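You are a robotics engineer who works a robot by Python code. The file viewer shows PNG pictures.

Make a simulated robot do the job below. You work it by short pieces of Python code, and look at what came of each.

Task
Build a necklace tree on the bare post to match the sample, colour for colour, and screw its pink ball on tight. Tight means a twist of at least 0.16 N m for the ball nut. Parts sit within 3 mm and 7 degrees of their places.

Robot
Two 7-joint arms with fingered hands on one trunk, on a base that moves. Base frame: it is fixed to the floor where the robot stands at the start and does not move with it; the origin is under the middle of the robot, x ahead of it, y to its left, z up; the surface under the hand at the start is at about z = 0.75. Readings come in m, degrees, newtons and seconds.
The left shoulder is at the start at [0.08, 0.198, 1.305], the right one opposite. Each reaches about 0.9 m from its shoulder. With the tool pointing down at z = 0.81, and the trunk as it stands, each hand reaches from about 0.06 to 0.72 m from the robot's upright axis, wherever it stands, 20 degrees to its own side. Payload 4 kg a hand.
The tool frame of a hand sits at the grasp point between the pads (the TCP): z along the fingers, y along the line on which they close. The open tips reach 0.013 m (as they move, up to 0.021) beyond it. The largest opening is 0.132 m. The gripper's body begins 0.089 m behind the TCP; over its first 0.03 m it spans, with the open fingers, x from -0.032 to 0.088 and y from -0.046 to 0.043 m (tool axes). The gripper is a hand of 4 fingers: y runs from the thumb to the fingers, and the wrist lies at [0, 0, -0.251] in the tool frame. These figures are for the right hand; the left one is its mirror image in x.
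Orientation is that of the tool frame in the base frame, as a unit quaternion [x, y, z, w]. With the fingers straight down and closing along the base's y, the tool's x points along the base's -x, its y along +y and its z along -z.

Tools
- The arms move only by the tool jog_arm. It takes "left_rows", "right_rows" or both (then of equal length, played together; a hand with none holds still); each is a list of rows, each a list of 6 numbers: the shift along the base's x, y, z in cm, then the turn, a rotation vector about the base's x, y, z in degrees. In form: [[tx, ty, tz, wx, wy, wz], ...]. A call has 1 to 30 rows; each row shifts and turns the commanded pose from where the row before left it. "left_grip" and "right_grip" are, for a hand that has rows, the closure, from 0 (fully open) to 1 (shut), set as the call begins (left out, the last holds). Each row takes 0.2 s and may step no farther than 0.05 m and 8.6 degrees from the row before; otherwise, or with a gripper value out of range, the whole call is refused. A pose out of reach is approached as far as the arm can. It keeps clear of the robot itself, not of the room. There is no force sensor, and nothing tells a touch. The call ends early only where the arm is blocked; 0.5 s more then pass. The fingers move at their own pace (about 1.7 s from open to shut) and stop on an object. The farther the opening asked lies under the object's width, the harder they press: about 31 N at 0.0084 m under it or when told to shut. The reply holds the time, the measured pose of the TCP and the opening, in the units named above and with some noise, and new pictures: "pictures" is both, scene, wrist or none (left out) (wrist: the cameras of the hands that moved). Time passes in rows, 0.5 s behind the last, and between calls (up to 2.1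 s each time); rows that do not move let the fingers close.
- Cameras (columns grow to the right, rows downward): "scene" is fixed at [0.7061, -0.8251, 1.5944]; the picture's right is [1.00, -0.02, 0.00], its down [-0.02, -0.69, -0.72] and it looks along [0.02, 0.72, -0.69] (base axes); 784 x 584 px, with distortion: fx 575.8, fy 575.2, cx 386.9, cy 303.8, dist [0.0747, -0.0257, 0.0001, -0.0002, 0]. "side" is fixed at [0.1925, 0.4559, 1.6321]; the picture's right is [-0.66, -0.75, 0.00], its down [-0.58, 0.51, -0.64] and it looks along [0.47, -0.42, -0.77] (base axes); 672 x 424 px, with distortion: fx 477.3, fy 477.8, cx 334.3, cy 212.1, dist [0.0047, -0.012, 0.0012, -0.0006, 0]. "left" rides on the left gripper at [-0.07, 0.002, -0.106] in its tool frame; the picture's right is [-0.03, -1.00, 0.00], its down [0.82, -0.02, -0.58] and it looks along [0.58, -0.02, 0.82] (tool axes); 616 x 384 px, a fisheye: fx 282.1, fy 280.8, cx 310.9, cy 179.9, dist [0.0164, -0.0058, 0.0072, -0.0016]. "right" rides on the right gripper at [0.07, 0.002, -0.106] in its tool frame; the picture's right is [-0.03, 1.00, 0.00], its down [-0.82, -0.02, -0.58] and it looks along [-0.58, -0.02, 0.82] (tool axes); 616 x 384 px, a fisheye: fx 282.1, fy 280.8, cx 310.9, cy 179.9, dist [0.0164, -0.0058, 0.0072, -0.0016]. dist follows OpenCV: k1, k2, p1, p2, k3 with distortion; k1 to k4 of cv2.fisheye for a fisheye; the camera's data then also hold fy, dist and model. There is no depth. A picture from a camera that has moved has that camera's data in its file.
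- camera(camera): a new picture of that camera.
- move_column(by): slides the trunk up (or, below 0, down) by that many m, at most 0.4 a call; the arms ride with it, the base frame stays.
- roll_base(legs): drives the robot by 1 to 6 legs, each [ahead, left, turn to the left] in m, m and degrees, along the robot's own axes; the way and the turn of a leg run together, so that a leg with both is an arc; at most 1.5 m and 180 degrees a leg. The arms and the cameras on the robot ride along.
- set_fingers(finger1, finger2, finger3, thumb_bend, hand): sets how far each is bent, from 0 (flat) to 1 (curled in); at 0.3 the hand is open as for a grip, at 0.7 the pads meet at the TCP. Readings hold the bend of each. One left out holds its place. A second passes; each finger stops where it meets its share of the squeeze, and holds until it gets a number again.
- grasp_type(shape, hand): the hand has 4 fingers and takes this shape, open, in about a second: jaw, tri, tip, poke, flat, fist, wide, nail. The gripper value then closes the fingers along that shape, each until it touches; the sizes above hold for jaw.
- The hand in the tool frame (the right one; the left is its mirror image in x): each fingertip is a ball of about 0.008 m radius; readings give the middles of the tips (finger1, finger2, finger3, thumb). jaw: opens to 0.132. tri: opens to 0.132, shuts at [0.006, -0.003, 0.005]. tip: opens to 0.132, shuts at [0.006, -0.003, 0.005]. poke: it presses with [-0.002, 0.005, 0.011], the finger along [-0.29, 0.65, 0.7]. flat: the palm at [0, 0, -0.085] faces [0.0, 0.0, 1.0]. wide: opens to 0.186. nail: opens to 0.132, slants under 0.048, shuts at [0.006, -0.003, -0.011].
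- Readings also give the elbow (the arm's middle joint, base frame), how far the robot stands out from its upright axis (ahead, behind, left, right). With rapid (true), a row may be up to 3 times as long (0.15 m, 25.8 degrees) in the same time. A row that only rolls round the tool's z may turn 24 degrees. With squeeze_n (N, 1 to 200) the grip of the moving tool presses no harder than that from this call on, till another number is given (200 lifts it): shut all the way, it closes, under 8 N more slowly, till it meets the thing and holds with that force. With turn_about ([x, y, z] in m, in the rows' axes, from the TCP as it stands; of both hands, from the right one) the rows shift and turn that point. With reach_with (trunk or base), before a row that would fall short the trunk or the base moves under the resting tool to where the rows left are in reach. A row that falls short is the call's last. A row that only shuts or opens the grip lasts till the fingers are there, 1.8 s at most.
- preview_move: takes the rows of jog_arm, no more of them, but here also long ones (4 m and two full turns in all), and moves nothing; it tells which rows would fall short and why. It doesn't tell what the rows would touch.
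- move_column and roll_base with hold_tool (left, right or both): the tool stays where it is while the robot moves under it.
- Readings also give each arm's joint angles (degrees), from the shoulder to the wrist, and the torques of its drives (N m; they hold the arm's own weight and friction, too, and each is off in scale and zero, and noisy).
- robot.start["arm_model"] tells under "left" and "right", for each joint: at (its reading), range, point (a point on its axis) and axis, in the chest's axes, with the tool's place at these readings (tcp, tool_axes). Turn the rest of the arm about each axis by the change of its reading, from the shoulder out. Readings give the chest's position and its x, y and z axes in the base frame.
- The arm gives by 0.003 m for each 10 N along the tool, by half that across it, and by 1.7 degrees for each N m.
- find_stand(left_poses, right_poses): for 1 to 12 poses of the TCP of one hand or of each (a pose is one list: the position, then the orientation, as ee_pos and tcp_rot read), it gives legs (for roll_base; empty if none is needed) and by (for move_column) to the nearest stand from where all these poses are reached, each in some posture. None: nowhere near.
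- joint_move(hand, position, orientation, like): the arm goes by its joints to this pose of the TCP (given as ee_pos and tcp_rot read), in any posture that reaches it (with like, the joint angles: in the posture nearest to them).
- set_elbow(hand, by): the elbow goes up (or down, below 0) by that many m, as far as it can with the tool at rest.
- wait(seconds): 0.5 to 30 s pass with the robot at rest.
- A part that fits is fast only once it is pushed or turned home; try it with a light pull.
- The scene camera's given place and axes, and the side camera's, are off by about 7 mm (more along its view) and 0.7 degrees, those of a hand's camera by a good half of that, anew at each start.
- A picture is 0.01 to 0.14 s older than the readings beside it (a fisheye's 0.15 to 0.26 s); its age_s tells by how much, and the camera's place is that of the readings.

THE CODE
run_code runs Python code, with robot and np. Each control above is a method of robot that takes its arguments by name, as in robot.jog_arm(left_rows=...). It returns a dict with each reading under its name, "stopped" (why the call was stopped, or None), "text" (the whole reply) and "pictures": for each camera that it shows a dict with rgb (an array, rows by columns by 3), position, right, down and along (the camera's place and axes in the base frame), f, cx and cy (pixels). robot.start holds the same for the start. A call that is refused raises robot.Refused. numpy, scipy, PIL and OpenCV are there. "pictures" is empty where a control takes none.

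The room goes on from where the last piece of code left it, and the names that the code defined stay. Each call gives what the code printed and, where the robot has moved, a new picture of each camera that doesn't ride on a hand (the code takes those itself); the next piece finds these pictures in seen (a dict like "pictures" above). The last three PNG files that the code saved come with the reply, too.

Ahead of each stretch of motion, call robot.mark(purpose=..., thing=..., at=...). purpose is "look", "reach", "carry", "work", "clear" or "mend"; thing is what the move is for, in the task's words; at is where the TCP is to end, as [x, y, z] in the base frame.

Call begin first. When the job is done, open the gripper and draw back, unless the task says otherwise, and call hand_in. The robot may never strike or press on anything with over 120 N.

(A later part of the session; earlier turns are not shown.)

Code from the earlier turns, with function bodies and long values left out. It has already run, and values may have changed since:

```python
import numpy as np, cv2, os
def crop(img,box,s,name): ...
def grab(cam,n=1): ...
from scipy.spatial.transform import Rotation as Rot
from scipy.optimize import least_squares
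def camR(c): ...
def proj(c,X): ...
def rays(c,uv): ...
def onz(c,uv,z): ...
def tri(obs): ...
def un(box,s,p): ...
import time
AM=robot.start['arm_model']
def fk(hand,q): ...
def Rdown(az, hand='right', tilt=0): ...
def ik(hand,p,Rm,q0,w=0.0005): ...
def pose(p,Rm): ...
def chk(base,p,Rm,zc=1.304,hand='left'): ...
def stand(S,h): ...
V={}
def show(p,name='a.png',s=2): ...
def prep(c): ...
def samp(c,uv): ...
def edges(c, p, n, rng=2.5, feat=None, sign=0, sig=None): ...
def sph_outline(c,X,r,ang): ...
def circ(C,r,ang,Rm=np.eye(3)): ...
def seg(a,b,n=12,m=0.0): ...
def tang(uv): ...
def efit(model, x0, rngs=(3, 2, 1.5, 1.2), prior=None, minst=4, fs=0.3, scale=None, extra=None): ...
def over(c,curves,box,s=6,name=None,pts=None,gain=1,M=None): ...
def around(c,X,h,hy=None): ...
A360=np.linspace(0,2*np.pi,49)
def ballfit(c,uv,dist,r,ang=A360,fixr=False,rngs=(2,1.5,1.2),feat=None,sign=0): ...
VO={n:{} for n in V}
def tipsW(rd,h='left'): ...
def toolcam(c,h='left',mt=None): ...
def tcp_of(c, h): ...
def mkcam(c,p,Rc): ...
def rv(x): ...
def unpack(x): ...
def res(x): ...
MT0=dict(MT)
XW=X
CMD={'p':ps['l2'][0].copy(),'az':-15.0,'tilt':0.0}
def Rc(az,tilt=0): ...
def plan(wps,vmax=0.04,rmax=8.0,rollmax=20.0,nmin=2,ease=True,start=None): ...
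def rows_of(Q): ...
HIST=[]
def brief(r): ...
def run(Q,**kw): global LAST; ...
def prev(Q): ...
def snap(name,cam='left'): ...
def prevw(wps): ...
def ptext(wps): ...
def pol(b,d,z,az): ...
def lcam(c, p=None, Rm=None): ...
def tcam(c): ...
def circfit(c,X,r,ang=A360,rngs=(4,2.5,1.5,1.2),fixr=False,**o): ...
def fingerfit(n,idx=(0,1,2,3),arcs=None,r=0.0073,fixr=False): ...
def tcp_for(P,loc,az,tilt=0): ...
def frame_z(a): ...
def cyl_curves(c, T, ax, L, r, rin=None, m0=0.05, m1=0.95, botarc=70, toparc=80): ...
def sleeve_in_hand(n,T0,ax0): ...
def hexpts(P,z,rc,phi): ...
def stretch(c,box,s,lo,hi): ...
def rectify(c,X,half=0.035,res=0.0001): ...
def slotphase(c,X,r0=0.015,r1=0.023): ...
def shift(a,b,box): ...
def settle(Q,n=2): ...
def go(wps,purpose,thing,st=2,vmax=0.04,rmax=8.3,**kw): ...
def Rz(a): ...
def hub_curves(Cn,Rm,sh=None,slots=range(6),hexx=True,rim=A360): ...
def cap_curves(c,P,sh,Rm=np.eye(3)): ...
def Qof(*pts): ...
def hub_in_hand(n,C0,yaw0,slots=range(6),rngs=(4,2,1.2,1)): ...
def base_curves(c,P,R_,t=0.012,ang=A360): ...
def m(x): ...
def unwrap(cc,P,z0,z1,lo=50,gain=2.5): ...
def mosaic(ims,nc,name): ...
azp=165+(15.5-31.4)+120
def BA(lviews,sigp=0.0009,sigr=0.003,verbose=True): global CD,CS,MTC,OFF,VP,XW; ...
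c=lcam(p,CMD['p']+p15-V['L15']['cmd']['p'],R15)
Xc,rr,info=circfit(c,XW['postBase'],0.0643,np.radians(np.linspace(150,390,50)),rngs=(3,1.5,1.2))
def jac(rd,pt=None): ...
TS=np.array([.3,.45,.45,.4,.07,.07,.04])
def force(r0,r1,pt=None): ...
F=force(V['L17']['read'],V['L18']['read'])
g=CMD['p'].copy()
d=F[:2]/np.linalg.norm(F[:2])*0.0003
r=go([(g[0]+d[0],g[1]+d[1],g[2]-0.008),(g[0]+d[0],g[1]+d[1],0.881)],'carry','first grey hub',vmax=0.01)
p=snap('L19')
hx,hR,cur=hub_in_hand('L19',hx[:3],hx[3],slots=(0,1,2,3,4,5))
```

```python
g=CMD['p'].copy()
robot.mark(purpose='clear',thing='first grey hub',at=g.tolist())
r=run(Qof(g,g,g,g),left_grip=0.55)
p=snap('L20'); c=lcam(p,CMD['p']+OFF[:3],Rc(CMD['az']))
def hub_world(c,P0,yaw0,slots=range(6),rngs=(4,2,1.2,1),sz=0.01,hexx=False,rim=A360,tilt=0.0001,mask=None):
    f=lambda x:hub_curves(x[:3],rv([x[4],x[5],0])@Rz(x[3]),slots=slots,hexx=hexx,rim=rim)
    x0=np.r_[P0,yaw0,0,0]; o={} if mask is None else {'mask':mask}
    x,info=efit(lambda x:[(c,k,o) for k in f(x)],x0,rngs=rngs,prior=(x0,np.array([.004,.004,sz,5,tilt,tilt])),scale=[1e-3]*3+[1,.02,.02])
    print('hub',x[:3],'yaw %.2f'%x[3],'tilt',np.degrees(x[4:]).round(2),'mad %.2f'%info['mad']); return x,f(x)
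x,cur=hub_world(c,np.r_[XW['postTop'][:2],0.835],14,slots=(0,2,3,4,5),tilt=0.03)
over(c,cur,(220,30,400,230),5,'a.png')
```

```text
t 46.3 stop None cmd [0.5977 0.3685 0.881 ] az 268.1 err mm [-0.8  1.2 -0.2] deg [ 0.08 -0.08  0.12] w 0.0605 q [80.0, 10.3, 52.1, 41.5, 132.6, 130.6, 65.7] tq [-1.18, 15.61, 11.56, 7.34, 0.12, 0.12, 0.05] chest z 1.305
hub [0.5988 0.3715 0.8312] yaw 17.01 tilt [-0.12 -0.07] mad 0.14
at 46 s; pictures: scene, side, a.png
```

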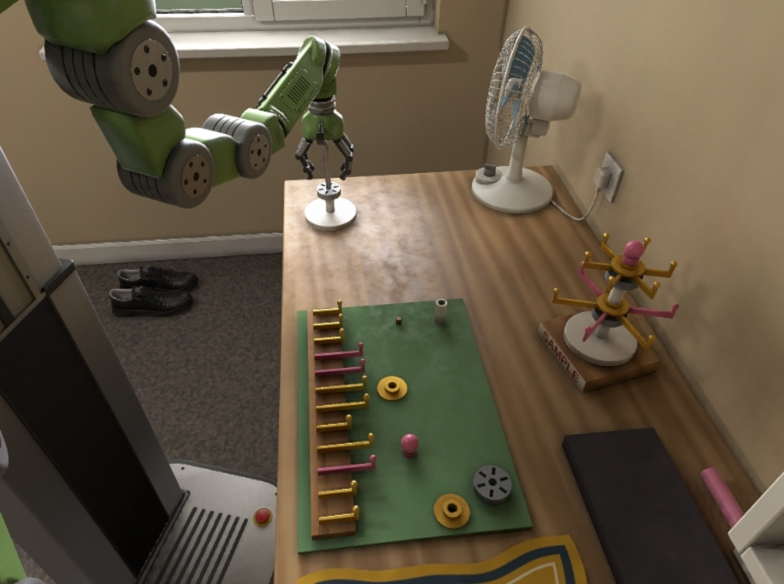

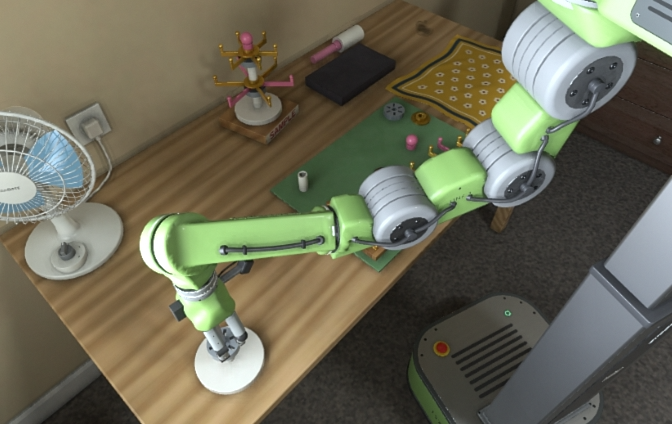

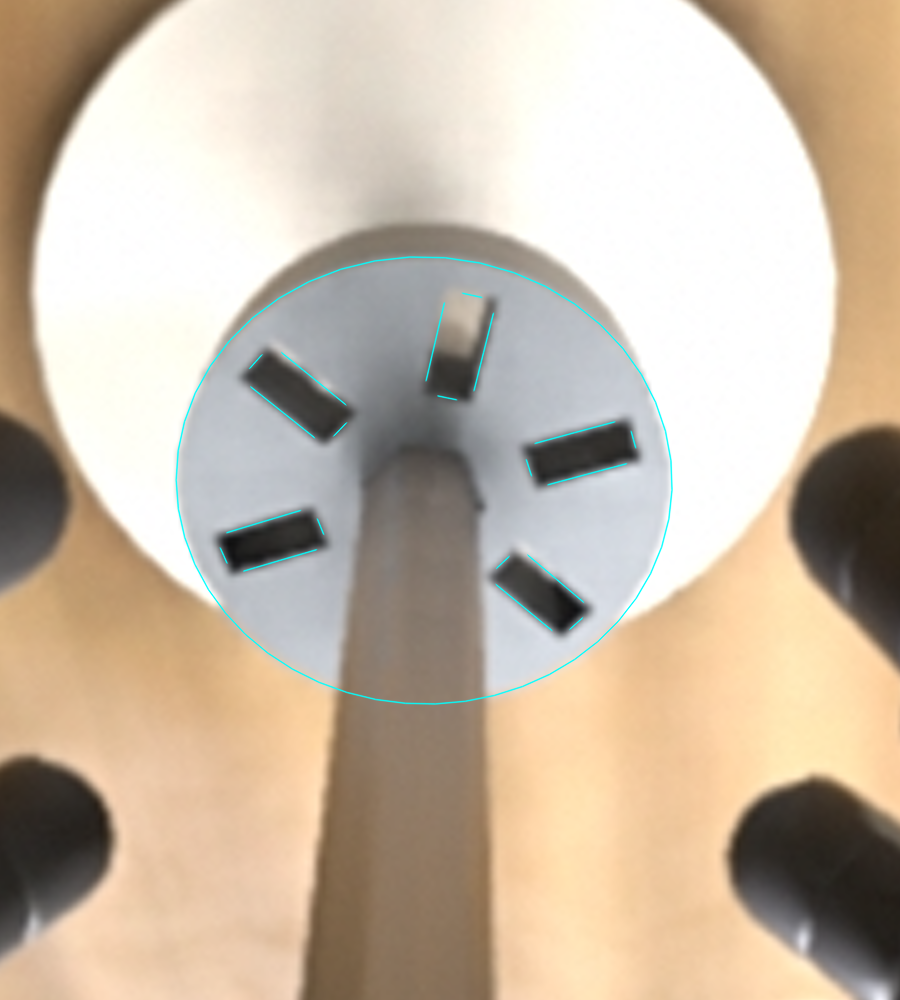

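```python
HUBW=x.copy()
C=BA(['L2','L3','L4','L6','L7','L8','L11','L12','L13','L15','L16'],verbose=False)
TP=np.array([XW['t%d'%i] for i in range(12)]); LONG=np.array([0,0,0,1,1,1,1,0,1,1,0,0])
def f(x):
    u=np.array([np.cos(x[2]),np.sin(x[2])]); v=np.array([u[1],-u[0]])
    return (x[:2]+np.arange(12)[:,None]*x[3]*v+LONG[:,None]*x[4]*u-TP[:,:2]).ravel()
s=least_squares(f,[.634,0,.08,.039,.033]); print(s.x,np.degrees(s.x[2]),(s.fun*1e3).round(1),TP[:,2]); RK=s.x; RAZ=np.degrees(RK[2])
# arm frame: origin at root end, mid thickness, underside of the blade; x outward
ARM=dict(L=0.057,dL=RK[4],t=0.005,h=0.011,hw=0.006,ht=0.005,bx=0.003,bz=0.030,br=0.0055)
def boxes(A,lg):
    L=A['L']+lg*A['dL']
    return [((0,-A['t']/2,0),(L,A['t']/2,A['h'])),((L-A['hw'],-A['ht']/2,A['h']),(L,A['ht']/2,A['bz']))],np.array([L-A['bx'],0,A['bz']])
def hidden(cp,P,bx,ball,br,eps=0.0002):
    d=cp-P; d/=np.linalg.norm(d,axis=1)[:,None]; hid=np.zeros(len(P),bool)
    for lo,hi in bx:
        lo=np.array(lo)+eps; hi=np.array(hi)-eps
        with np.errstate(divide='ignore',invalid='ignore'): t0=(lo-P)/d; t1=(hi-P)/d
        a=np.minimum(t0,t1).max(1); b=np.maximum(t0,t1).min(1); hid|=(b>np.maximum(a,0))
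    w=ball-P; t=(w*d).sum(1); hid|=(t>0)&(np.linalg.norm(w-t[:,None]*d,axis=1)<br)|(np.linalg.norm(w,axis=1)<br)
    return hid
def box_edges(lo,hi,step=0.002):
    out=[]
    for k in range(3):
        i,j=[a for a in range(3) if a!=k]
        for si in(0,1):
            for sj in(0,1):
                a=np.zeros(3); a[i]=(lo,hi)[si][i]; a[j]=(lo,hi)[sj][j]; b=a.copy(); a[k]=lo[k]; b[k]=hi[k]; out.append((a,b,k,(i,si),(j,sj)))
    return out
def arm_draw(c,O,Rm,lg,A=None,extra=()):
    A=A or ARM; bx,ball=boxes(A,lg); bx=bx+list(extra); cp=Rm.T@(c['position']-O); out=[]
    for lo,hi in bx:
        for a,b,k,_,_ in box_edges(lo,hi):
            P=seg(a,b,30); v=~hidden(cp,P,bx,ball,A['br'])
            if v.sum()>1: out.append(P[v][[0,-1]] if False else P[v])
    return [o@Rm.T+O for o in out]+[sph_outline(c,Rm@ball+O,A['br'],A360)]
def rackO(i,A=None):
    A=A or ARM; u=np.array([np.cos(RK[2]),np.sin(RK[2]),0]); v=np.array([u[1],-u[0],0])
    return np.r_[RK[:2],TP[:,2].mean()-A['bz']]+i*RK[3]*v-u*(A['L']-A['bx'])
def multi(c,ids,box,s,**k): return over(c,sum([arm_draw(c,rackO(i),Rz(RAZ),LONG[i]) for i in ids],[]),box,s,**k)
mosaic([multi(C['L3'],[0,1,2],(90,30,185,160),7),multi(C['L12'],[8,9],(370,0,530,95),7),multi(C['R0'],[5,6,7,8],(510,120,595,195),8),multi(C['L2'],[0,1,2,3],(150,35,290,160),7)],2,'a.png')
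```

```text
[0.6344 0.0014 0.0893 0.0394 0.0328] 5.113856130631544 [-0.   0.2 -0.  -0.4  0.   0.2 -0.  -0.2  0.1 -0.1  0.   0.1  0.1  0.2  0.   0.1 -0.2  0.1 -0.   0.1 -0.   0.5  0.  -0.7] [0.8035 0.8031 0.8035 0.8035 0.8034 0.8035 0.8035 0.8038 0.8035 0.8037 0.8037 0.8033]
at 46 s; pictures: a.png
```

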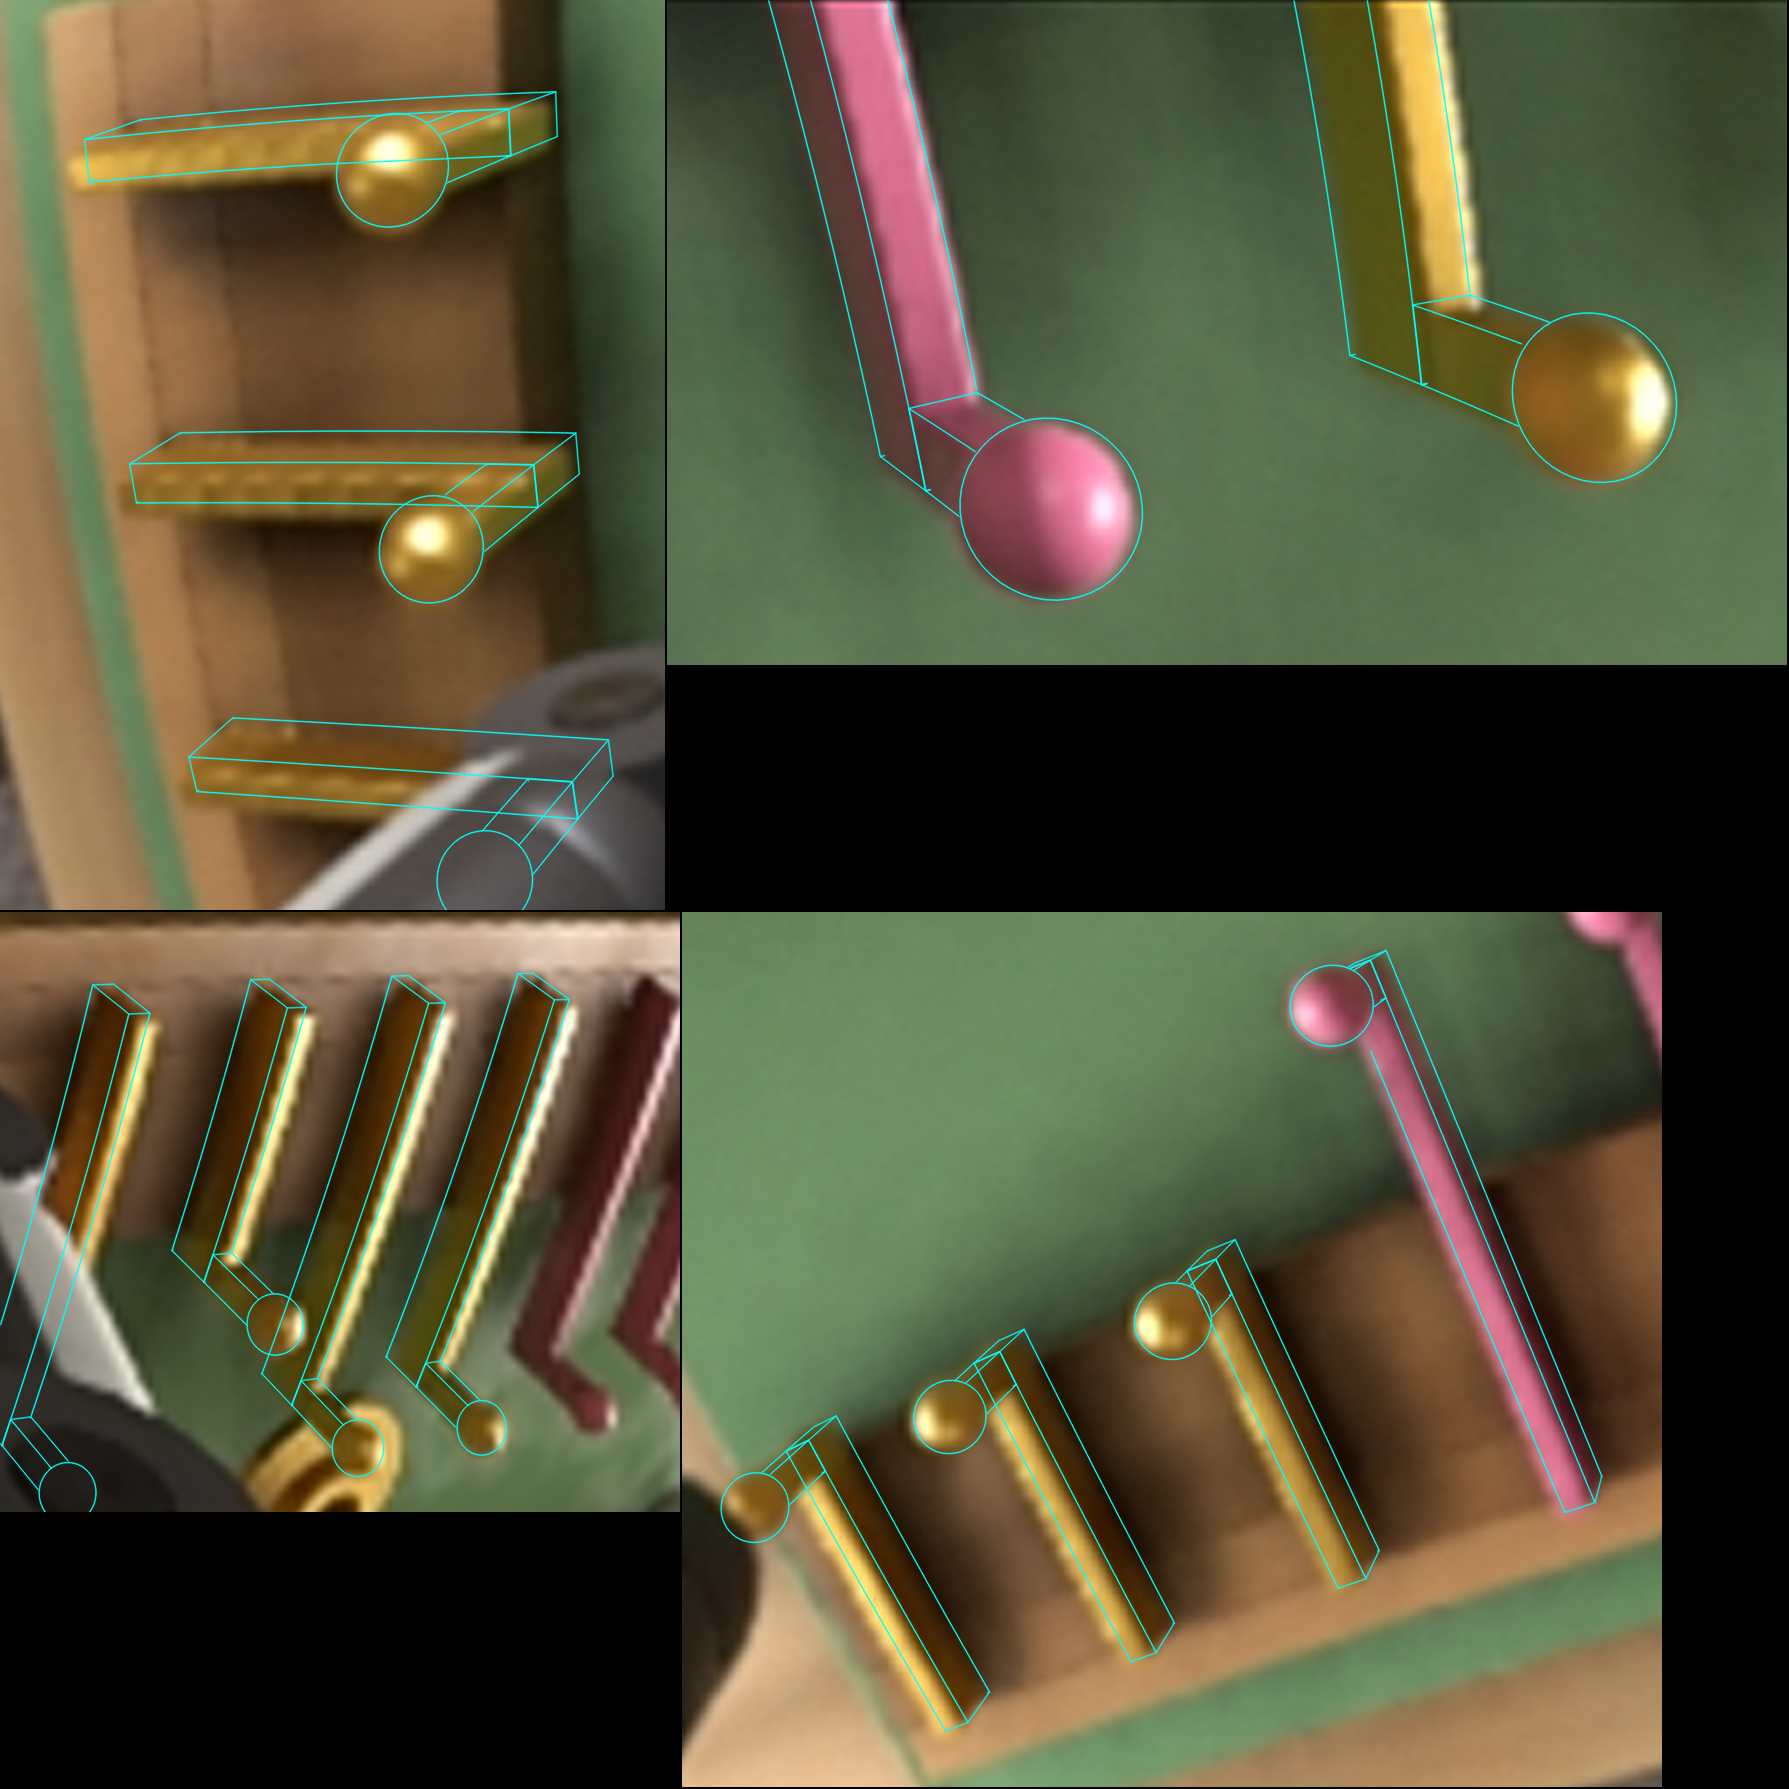

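```python
def onx(c,uv,x):
    v=rays(c,uv); t=(x-c['position'][0])/v[:,0]; return c['position']+v*t[:,None]
def sideview(n,x,half=0.085):
    c=tcam(V[n]); ys=np.arange(half,-half,-0.0002); zs=np.arange(-0.07,0.02,0.0002)
    G=np.stack([np.full((len(zs),len(ys)),x),ys[None]+0*zs[:,None],zs[:,None]+0*ys[None]],-1)
    im=samp(c,proj(c,G.reshape(-1,3)).reshape(len(zs),len(ys),2)); im=(255*(np.clip(im,0,255)/255)**0.65).astype(np.uint8).copy()
    for y in np.arange(-0.08,0.081,0.01): u=int(round((half-y)/0.0002)); im[:,u]=im[:,u]*0.6+np.array([0,100,100]); cv2.putText(im,'%d'%round(y*1e3),(u+2,12),0,0.4,(255,255,0))
    for z in np.arange(-0.06,0.02,0.01): u=int(round((z+0.07)/0.0002)); im[u]=im[u]*0.6+np.array([0,100,100]); cv2.putText(im,'%d'%round(z*1e3),(2,u-2),0,0.4,(255,255,0))
    return im
mosaic([sideview('L6',0.018-0.0085),sideview('L3',0.018-0.0085),sideview('L6',0.018),sideview('L12',0.018-0.0085)],2,'a.png')
```

```text
at 46 s; pictures: a.png
```

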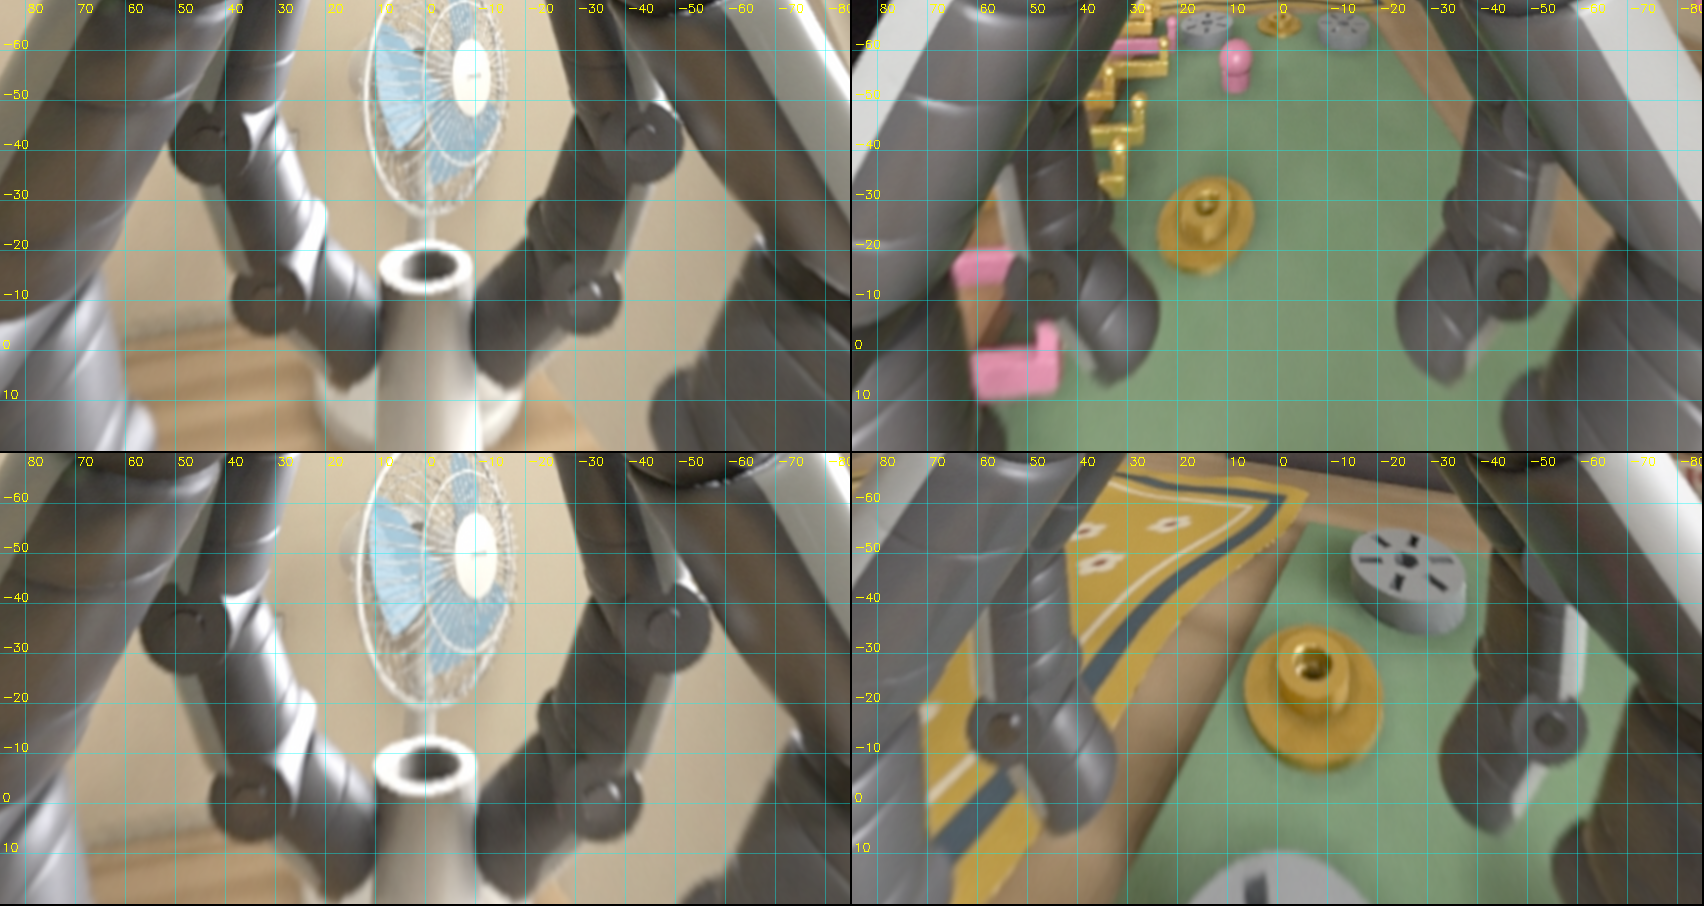

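```python
ARM.update(h=0.013,t=0.0045)
U=np.array([np.cos(RK[2]),np.sin(RK[2]),0]); OF=OFF[:3].copy(); print(OF,XW['postTop'])
PC=np.array([0.5980,0.3708,0.832])
def ring(a,r,z): return (PC[0]+r*np.cos(np.radians(a))-OF[0],PC[1]+r*np.sin(np.radians(a))-OF[1],z)
g3=rackO(3)+0.053*U-OF
back=[(0.60,0.31,0.885,262),(0.69,0.15,0.875,190),(0.70,0.0,0.85,90),(g3[0],g3[1],0.83,RAZ)]
out=[(g3[0],g3[1],0.788,RAZ),(g3[0],g3[1],0.83,RAZ)]
prevw(back+out+[(0.72,0.05,0.87,17),(*ring(-30,.13,.89),17),(*ring(17,.066,.87),17),(*ring(17,.066,.845),17),(*ring(17,.09,.90),17)])
prevw(back+out+[(0.72,0.05,0.87,25),(*ring(-30,.13,.905),35),(*ring(30,.11,.905),55),(*ring(77,.066,.90),77),(*ring(77,.066,.845),77)])
prevw(back+out+[(0.72,0.05,0.87,100),(*ring(270,.13,.905),200),(*ring(200,.11,.905),180),(*ring(137,.066,.90),137),(*ring(137,.066,.845),137)])
prevw(back+out+[(0.72,0.05,0.87,100),(*ring(290,.15,.905),260),(*ring(317,.066,.90),317),(*ring(317,.066,.845),317)])
r=go(back,'reach','first pink long arm',rmax=14,vmax=0.04,rapid=True,left_grip=0.8)
p=snap('L21'); c=lcam(p,CMD['p']+OF,Rc(CMD['az']))
multi(c,[1,2,3,4,5],(150,0,470,260),4,name='a.png')
```

```text
[-0.0003  0.0013  0.0002] [0.5975 0.3705 0.9576]
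11 every row is in reach
11 every row is in reach
11 every row is in reach
11 every row is in reach
25 rows t 50.5 stop stopped in row 19 (left hand): the arm was blocked (arm near the robot's body); the commanded pose is now the measured one cmd [ 0.6442 -0.1178  0.83  ] az 5.1 err mm [50.2 86.7 15.2] deg [ 0.48  0.14 63.28] w 0.0257 q [24.7, -41.4, 73.9, 71.3, 132.0, 131.1, -79.3] tq [-0.76, 5.65, 10.11, 7.64, -0.01, 0.13, 0.1] chest z 1.3068
time_s: 50.5
left_ee_pos: [0.6944, -0.0311, 0.8452]
left_tcp_rot: [-0.562, 0.827, 0.004, -0.001]
left_gripper_width: 0.0257
left_shape: jaw
left_bend: [0.62, 0.62, 0.62, 0.62]
left_fingertips: [[-0.0181, 0.0211, 0.0055], [0.0185, 0.0212, 0.005], [0.0177, -0.0207, 0.0055], [-0.0174, -0.0207, 0.0047]]
left_joint angles: [24.7, -41.4, 73.9, 71.3, 132.0, 131.1, -79.3]
left_joint torques: [-0.76, 5.65, 10.11, 7.64, -0.01, 0.13, 0.1]
left_elbow: [0.392, -0.079, 1.0581]
right_ee_pos: [0.6308, -0.9757, 0.9643]
right_tcp_rot: [0.131, 0.991, 0.001, -0.002]
right_gripper_width: 0.1317
right_shape: jaw
right_bend: [0.3, 0.3, 0.3, 0.3]
right_fingertips: [[0.0178, 0.0739, 0.0053], [-0.018, 0.0742, 0.0048], [-0.0186, -0.0743, 0.0056], [0.0185, -0.0739, 0.0048]]
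right_joint angles: [40.7, 67.2, -13.1, 50.9, 131.0, 133.0, 0.3]
right_joint torques: [-0.36, 20.37, 12.68, 6.8, -0.09, 0.08, 0.05]
right_elbow: [0.456, -0.7221, 1.1748]
left joints allow a turn about the tool's z of: [0.0, -270.0]
trunk travel left (down, up): [-0.714, 0.126]
robot x, y, heading: [0.2557, -0.2495, -15.0]
stands out: [0.603, 0.275, 0.424, 0.683]
chest position: [0.2589, -0.2558, 1.3068]
chest axes: [[0.9662, -0.2579, -0.0023], [0.2579, 0.9662, 0.0008], [0.002, -0.0014, 1.0]]
stopped in row 19 (left hand): the arm was blocked (arm near the robot's body); the commanded pose is now the measured one
at 50 s; pictures: scene, side, a.png
```

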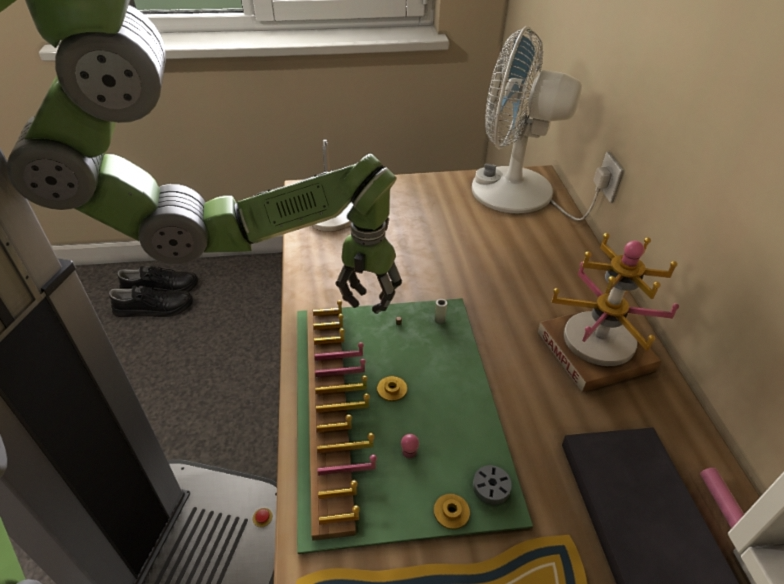

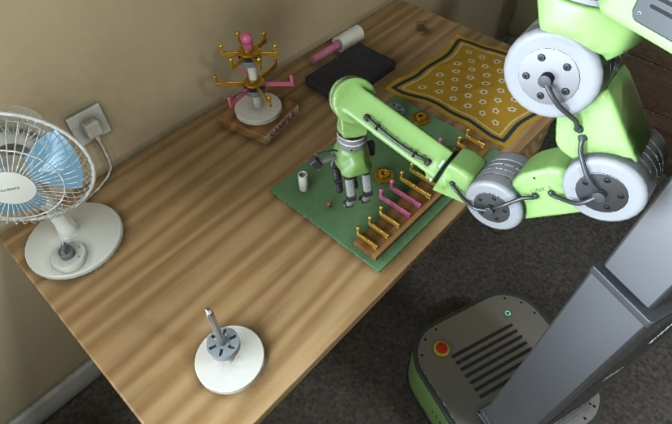

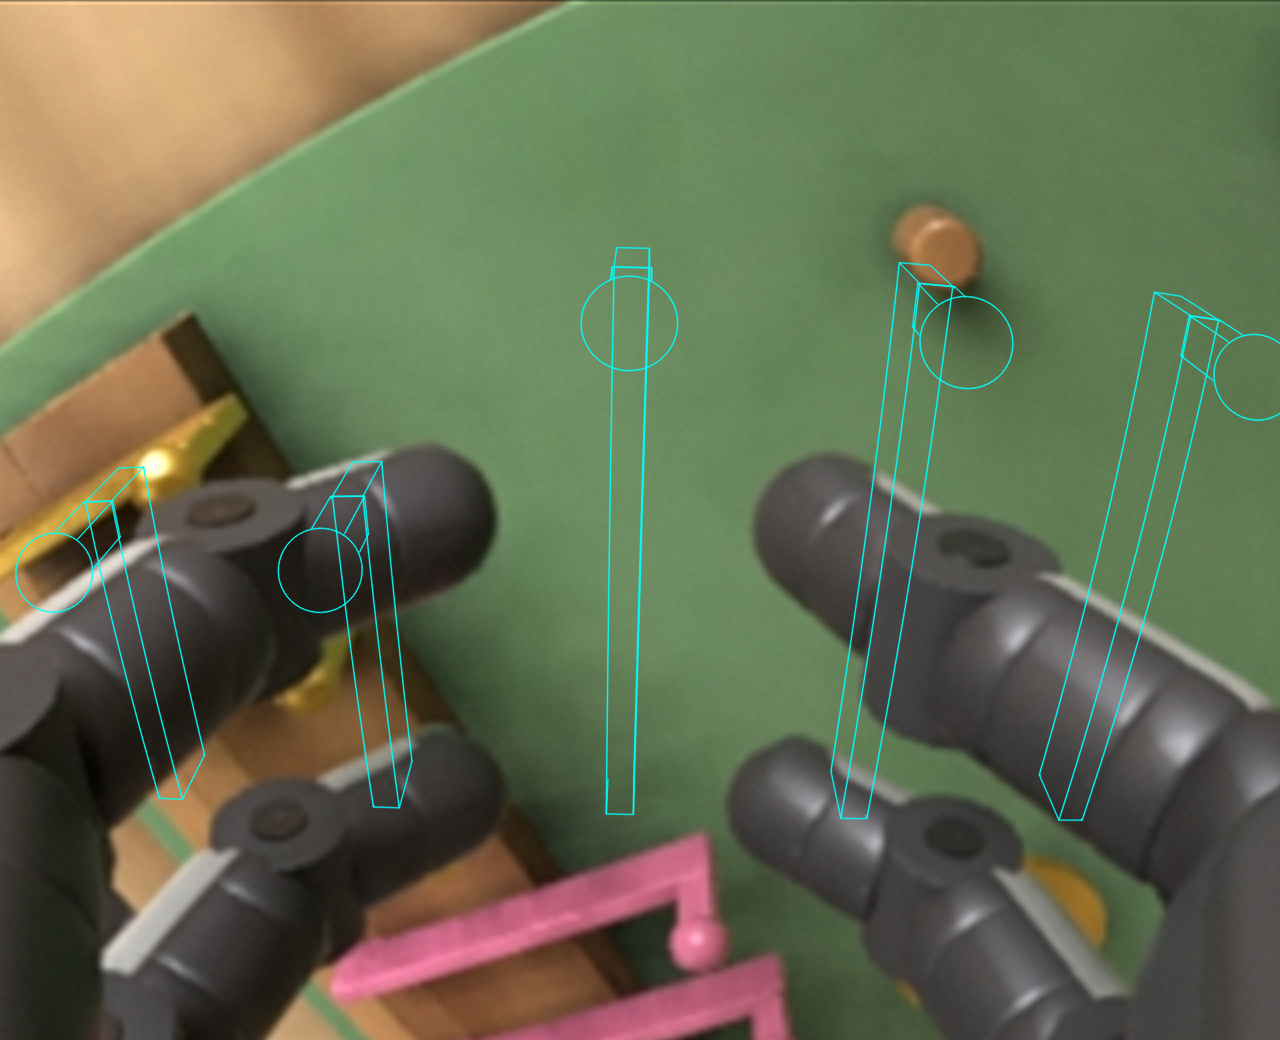

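```python
def resync():
    c=snap('tmp'); p,Rm=tcp_of(c,'left'); 
    az=np.degrees(np.arctan2(-Rm[1,0],-Rm[0,0])); az=az+360*round((CMD['az']-az)/360)
    e=Rot.from_matrix(Rm@Rc(az,CMD['tilt']).T).as_rotvec(); print('resync',p,az,np.degrees(e))
    return p,az,e
MT=MT0
p,az,e=resync(); CMD.update(p=p-OF,az=az); V['L21']['cmd']=dict(CMD)
robot.mark(purpose='mend',thing='first pink long arm',at=p.round(4).tolist())
r=robot.set_elbow(hand='left',by=-0.07); LAST=r; brief(r); print(r['left_elbow'])
p,az,e=resync()
prevw([(0.67,-0.09,0.835,30),(g3[0],g3[1],0.83,RAZ),(g3[0],g3[1],0.788,RAZ)])
```

```text
resync [ 0.6945 -0.0313  0.8446] 68.38987537135782 [0.2851 0.3031 0.0005]
t 51.9 stop None cmd [ 0.6947 -0.0326  0.8444] az 68.4 err mm [-0.5  1.4  1.3] deg [ 0.28  0.19 -0.15] w 0.0257 q [24.7, -17.6, 31.8, 102.7, 109.4, 159.8, -101.9] tq [-0.75, 6.84, 8.18, 6.99, -0.03, 0.16, 0.04] chest z 1.3037
[0.4102, -0.0795, 0.9886]
resync [ 0.6939 -0.0313  0.8457] 68.36656530949274 [0.3229 0.1638 0.0006]
3 every row is in reach
at 52 s; pictures: scene, side
```

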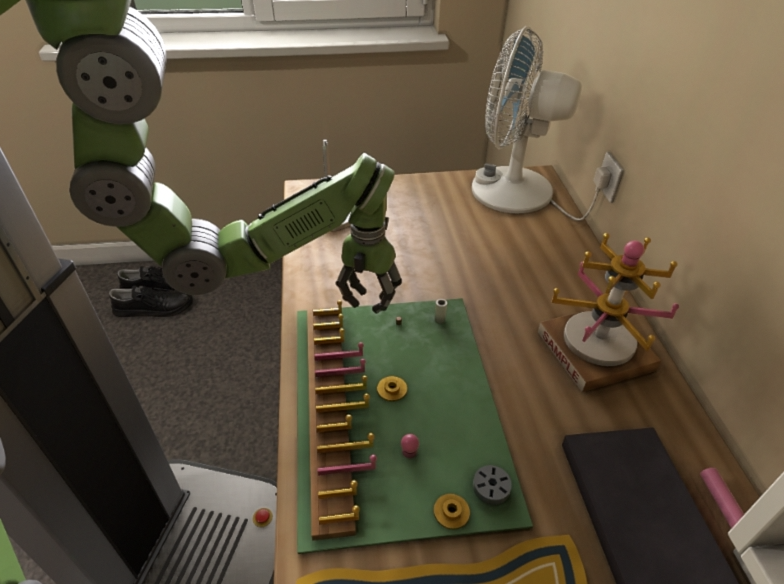

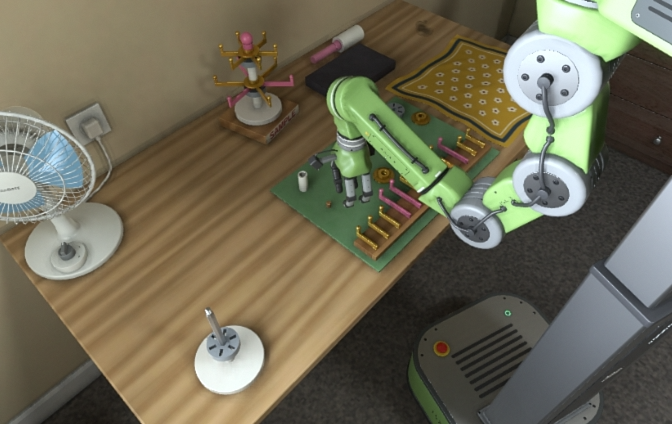

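```python
def run(Q,**kw):
    global LAST
    rows=rows_of(Q)
    for i in range(0,len(rows),30):
        r=robot.jog_arm(left_rows=rows[i:i+30],**kw); LAST=r; e=Q[min(i+30,len(rows))]
        CMD.update(p=e[:3].copy(),az=float(e[3]),tilt=float(e[4])); HIST.append((dict(CMD),{k:v for k,v in r.items() if k not in('pictures',)})); brief(r)
        if r['stopped']: raise RuntimeError(r['stopped'])
    return r
def brief(r):
    p=np.array(r['left_ee_pos']); Rm=Rot.from_quat(r['left_tcp_rot']).as_matrix()
    dr=np.degrees(Rot.from_matrix(Rm@Rc(CMD['az'],CMD['tilt']).T).as_rotvec())
    print('t %.1f'%r['time_s'],r['stopped'] or '','cmd',CMD['p'],'az %.1f'%CMD['az'],'err',((p-CMD['p'])*1e3).round(1),dr.round(2),'w',r['left_gripper_width'],'q',np.round(r['left_joint angles']).astype(int).tolist())
r=go([(0.675,-0.095,0.835,30),(g3[0],g3[1],0.83,RAZ)],'reach','first pink long arm',left_grip=0.894)
p=snap('L22'); c=lcam(p,CMD['p']+OF,Rc(CMD['az']))
multi(c,[1,2,3,4,5],(170,30,470,250),5,name='a.png')
```

```text
12 rows t 55.1  cmd [ 0.6442 -0.1178  0.83  ] az 5.1 err [ 0.2  2.4 -0.8] [ 0.35 -0.21  0.27] w 0.0143 q [8, -34, 42, 104, 123, 144, -135]
at 55 s; pictures: scene, side, a.png
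```

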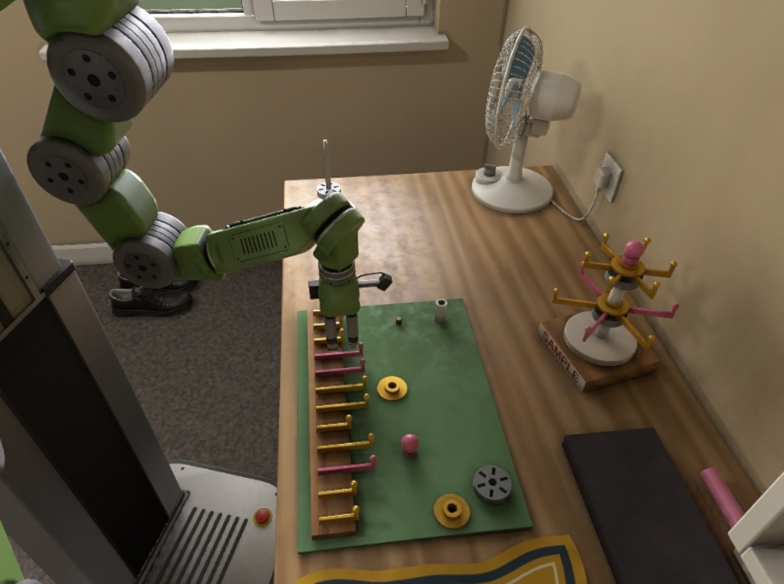

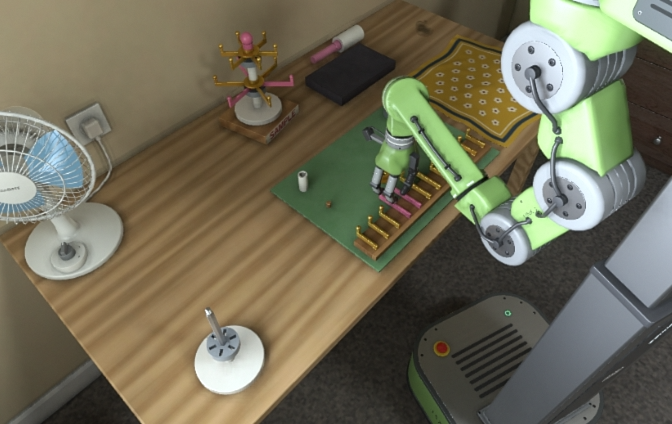

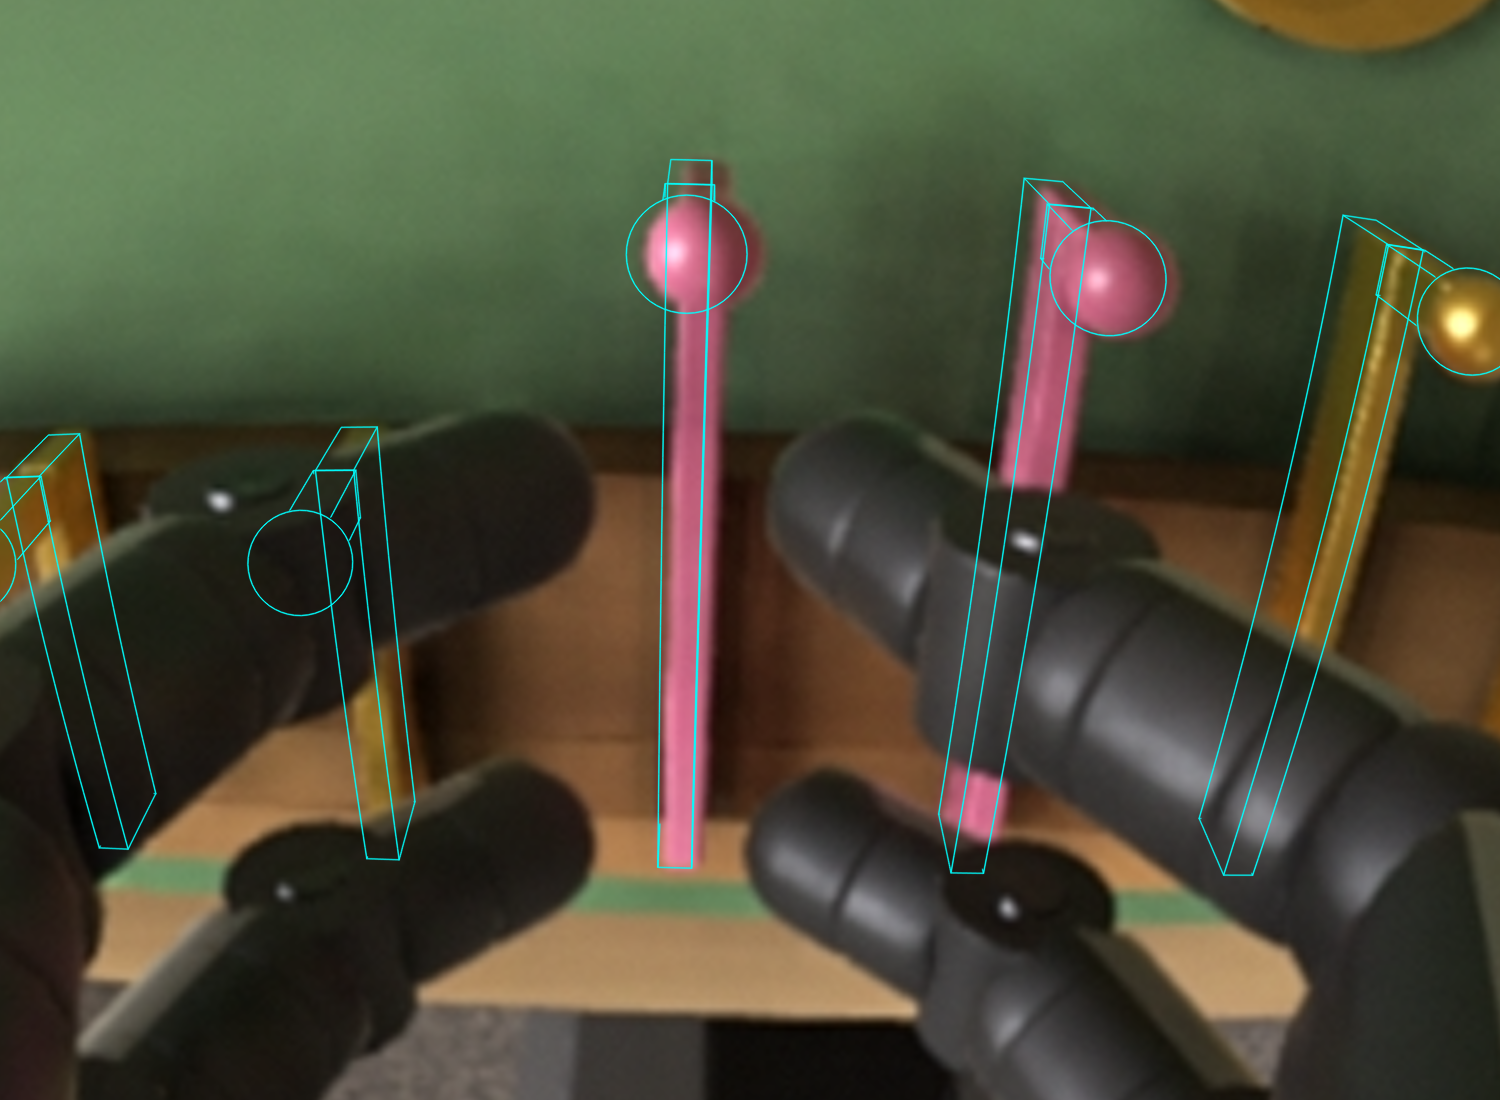

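```python
def finger_caps(rd):
    out=[]
    for f in np.array(rd['left_fingertips']):
        s=np.sign(f[1]) if abs(f[1])>1e-3 else 1; y=abs(f[1]); d=y-0.017
        t=np.array([f[0],f[1],0.0056]); j1=np.array([f[0],s*(y+0.0143-0.1*d),-0.010-0.15*d]); j2=np.array([f[0],s*(0.043+0.6*d),-0.042-0.15*d]); j3=np.array([f[0],s*0.03,-0.09])
        out+=[(t,j1,0.0085),(j1,j1,0.0118),(j1,j2,0.0095),(j2,j2,0.013),(j2,j3,0.012)]
    return out
def fmask(n,margin=1.5):
    c=tcam(V[n]); caps=finger_caps(V[n]['read']); S=[];Rr=[]
    for a,b,r in caps:
        for t in np.linspace(0,1,9): S.append(a+(b-a)*t-c['position']); Rr.append(r)
    S=np.array(S); D=np.linalg.norm(S,axis=1); lim=np.arcsin(np.minimum(np.array(Rr)/D,1))+margin/282; S=S/D[:,None]
    return lambda uv:(np.arccos(np.clip(rays(c,uv)@S.T,-1,1))>lim).all(1)*1.0
def arm_feats(c,O,Rm,lg,A,step=0.0015):
    # fixed list of visible outline pieces: (box,edge index,t0,t1,n) and ball angles
    bx,ball=boxes(A,lg); cp=Rm.T@(c['position']-O); F=[]
    for bi,(lo,hi) in enumerate(bx):
        for ei,(a,b,k,(i,si),(j,sj)) in enumerate(box_edges(lo,hi)):
            if bi==1 and k!=2: continue
            vi=(cp[i]-a[i])*(1 if si else -1)>0; vj=(cp[j]-a[j])*(1 if sj else -1)>0
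            if not(vi or vj): continue
            sil=vi!=vj
            if not sil:
                # an inner edge: only if both faces are wide enough in the picture
                m=(a+b)/2; wd=[]
                for ax,s_ in((i,si),(j,sj)):
                    m2=m.copy(); m2[ax]=(hi,lo)[s_][ax]; u=proj(c,np.array([m,m2,m+(b-a)*.01])@Rm.T+O); tt=u[2]-u[0]; tt/=np.linalg.norm(tt); d=u[1]-u[0]; wd.append(abs(d[0]*tt[1]-d[1]*tt[0]))
                if min(wd)<3: continue
            n=max(4,int(np.linalg.norm(b-a)/step)); m_=min(0.3,0.0012/np.linalg.norm(b-a)); ts=np.linspace(m_,1-m_,n); P=a+(b-a)*ts[:,None]
            v=~hidden(cp,P,bx,ball,A['br']+0.001)
            if bi==0 and k==0 and sj==1: v&=P[:,0]<hi[0]-A['hw']-0.001
            if bi==0 and k==1 and si==1 and sj==1: continue
            idx=np.flatnonzero(v)
            for run_ in np.split(idx,np.flatnonzero(np.diff(idx)>1)+1):
                if len(run_)>=2: F.append((bi,ei,ts[run_],1.0 if sil else 0.5))
    ang=np.linspace(0,2*np.pi,60,endpoint=False); P=(sph_outline(c,Rm@ball+O,A['br'],ang)-O)@Rm
    far=P+(P-cp)/np.linalg.norm(P-cp,axis=1)[:,None]*0.2
    big=[(np.array(lo)-0.0012,np.array(hi)+0.0012) for lo,hi in bx]
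    v=~hidden(cp,far,big,ball+9,0); idx=np.flatnonzero(v)
    for run_ in np.split(idx,np.flatnonzero(np.diff(idx)>1)+1):
        if len(run_)>=2: F.append((-1,0,ang[run_],1.0))
    return F
def arm_pts(c,O,Rm,lg,A,F,o={}):
    bx,ball=boxes(A,lg); E=[box_edges(*b) for b in bx]; out=[]
    for bi,ei,ts,w in F:
        if bi<0: P=sph_outline(c,Rm@ball+O,A['br'],ts)
        else: a,b=E[bi][ei][:2]; P=(a+(b-a)*ts[:,None])@Rm.T+O
        out.append((c,P,dict(o,w=w)))
    return out
for k,uv in(('t3',un((150,0),4,(699,941))),): VO['L21'][k]=uv
VIEWS={'L22':[3,4,5],'L21':[3,4],'L12':[8,9,10,11],'L3':[0,1],'L2':[2,3,4,5,7]}
BP={n:(VP[n] if n in VP else (V[n]['cmd']['p']+OF,Rc(V[n]['cmd']['az']))) for n in VIEWS}
BP['L22']=(BP['L22'][0]+[0,0.0012,0],rv([0,0,0.006])@BP['L22'][1])
keys=['L','h','t','hw','bx','bz','br','ht']; A0=dict(ARM); ids=sorted({i for v in VIEWS.values() for i in v}); O0={i:rackO(i) for i in range(12)}
MK={n:fmask(n) for n in VIEWS}
def un_(x):
    A=dict(A0); A.update({k:A0[k]+x[j] for j,k in enumerate(keys)}); cs={}
    for j,n in enumerate(VIEWS): d=x[8+6*j:14+6*j]; cs[n]=lcam(V[n],BP[n][0]+d[:3],rv(d[3:])@BP[n][1])
    ar={}
    for j,i in enumerate(ids): d=x[38+3*j:41+3*j]; ar[i]=(rackO(i,A)+Rz(RAZ)@[0,d[0],0],Rz(RAZ)@rv([d[1],0,d[2]]))
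    return A,cs,ar
x0=np.zeros(38+3*len(ids)); sg=np.r_[[.002]*8,([.001]*3+[.003]*3)*5,[.0002,.006,.002]*len(ids)]
x=x0
t0=time.time()
for rngs in((2.5,),(1.3,)):
    A,cs,ar=un_(x); FF={(n,i):arm_feats(cs[n],*ar[i],LONG[i],A,0.0025) for n in VIEWS for i in VIEWS[n]}
    def m(x):
        A,cs,ar=un_(x); return sum([arm_pts(cs[n],*ar[i],LONG[i],A,FF[n,i],{'mask':MK[n]}) for n in VIEWS for i in VIEWS[n]],[])
    x,info=efit(m,x,rngs=rngs,prior=(x0,sg),scale=sg); print(info['mad'],info['n'],time.time()-t0)
A,cs,ar=un_(x); print({k:round(v*1e3,2) for k,v in A.items()}); print(x[8:38].reshape(-1,6)*1e3); print(x[38:].reshape(-1,3)*1e3)
dr=lambda n,box,s:over(cs[n],sum([arm_draw(cs[n],*ar[i],LONG[i],A) for i in VIEWS[n]],[]),box,s)
mosaic([dr('L22',(280,50,470,215),5),dr('L21',(220,195,360,290),6),dr('L3',(90,35,180,125),7),dr('L12',(390,0,530,95),7)],2,'a.png')
```

```text
0.1997940456311964 1616 49.934529304504395
0.18366207551239447 1526 90.89411187171936
{'L': np.float64(57.42), 'dL': np.float64(32.82), 't': np.float64(5.03), 'h': np.float64(10.96), 'hw': np.float64(6.55), 'ht': np.float64(4.52), 'bx': np.float64(3.25), 'bz': np.float64(27.2), 'br': np.float64(5.42)}
[[-0.0269  0.2844  0.7509 -2.6446 -0.3722  3.9515]
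 [-0.4743  0.2916  1.7337  1.5078 -2.0004  0.2039]
 [ 0.1345  0.6935  0.3182  3.0341 -0.5176  5.1475]
 [-0.014   0.6047 -0.5818  0.9642  1.663   0.4027]
 [ 0.0777  0.3351  0.5591 -3.5761 -0.2925  2.1537]]
[[-0.0484 -0.9436 -1.4066]
 [ 0.0243 -3.7563  0.7094]
 [-0.2084 -1.8842 -0.994 ]
 [ 0.0588  4.0489  0.6759]
 [ 0.2686  1.1847 -2.6383]
 [ 0.0175 11.4474  1.0114]
 [-0.1732  3.8699 -0.525 ]
 [ 0.0474 -6.9426  0.6765]
 [-0.0529 -4.3391  0.7917]
 [-0.082   1.9771 -0.4337]
 [ 0.0607  3.61   -1.4672]]
at 55 s; pictures: a.png
```

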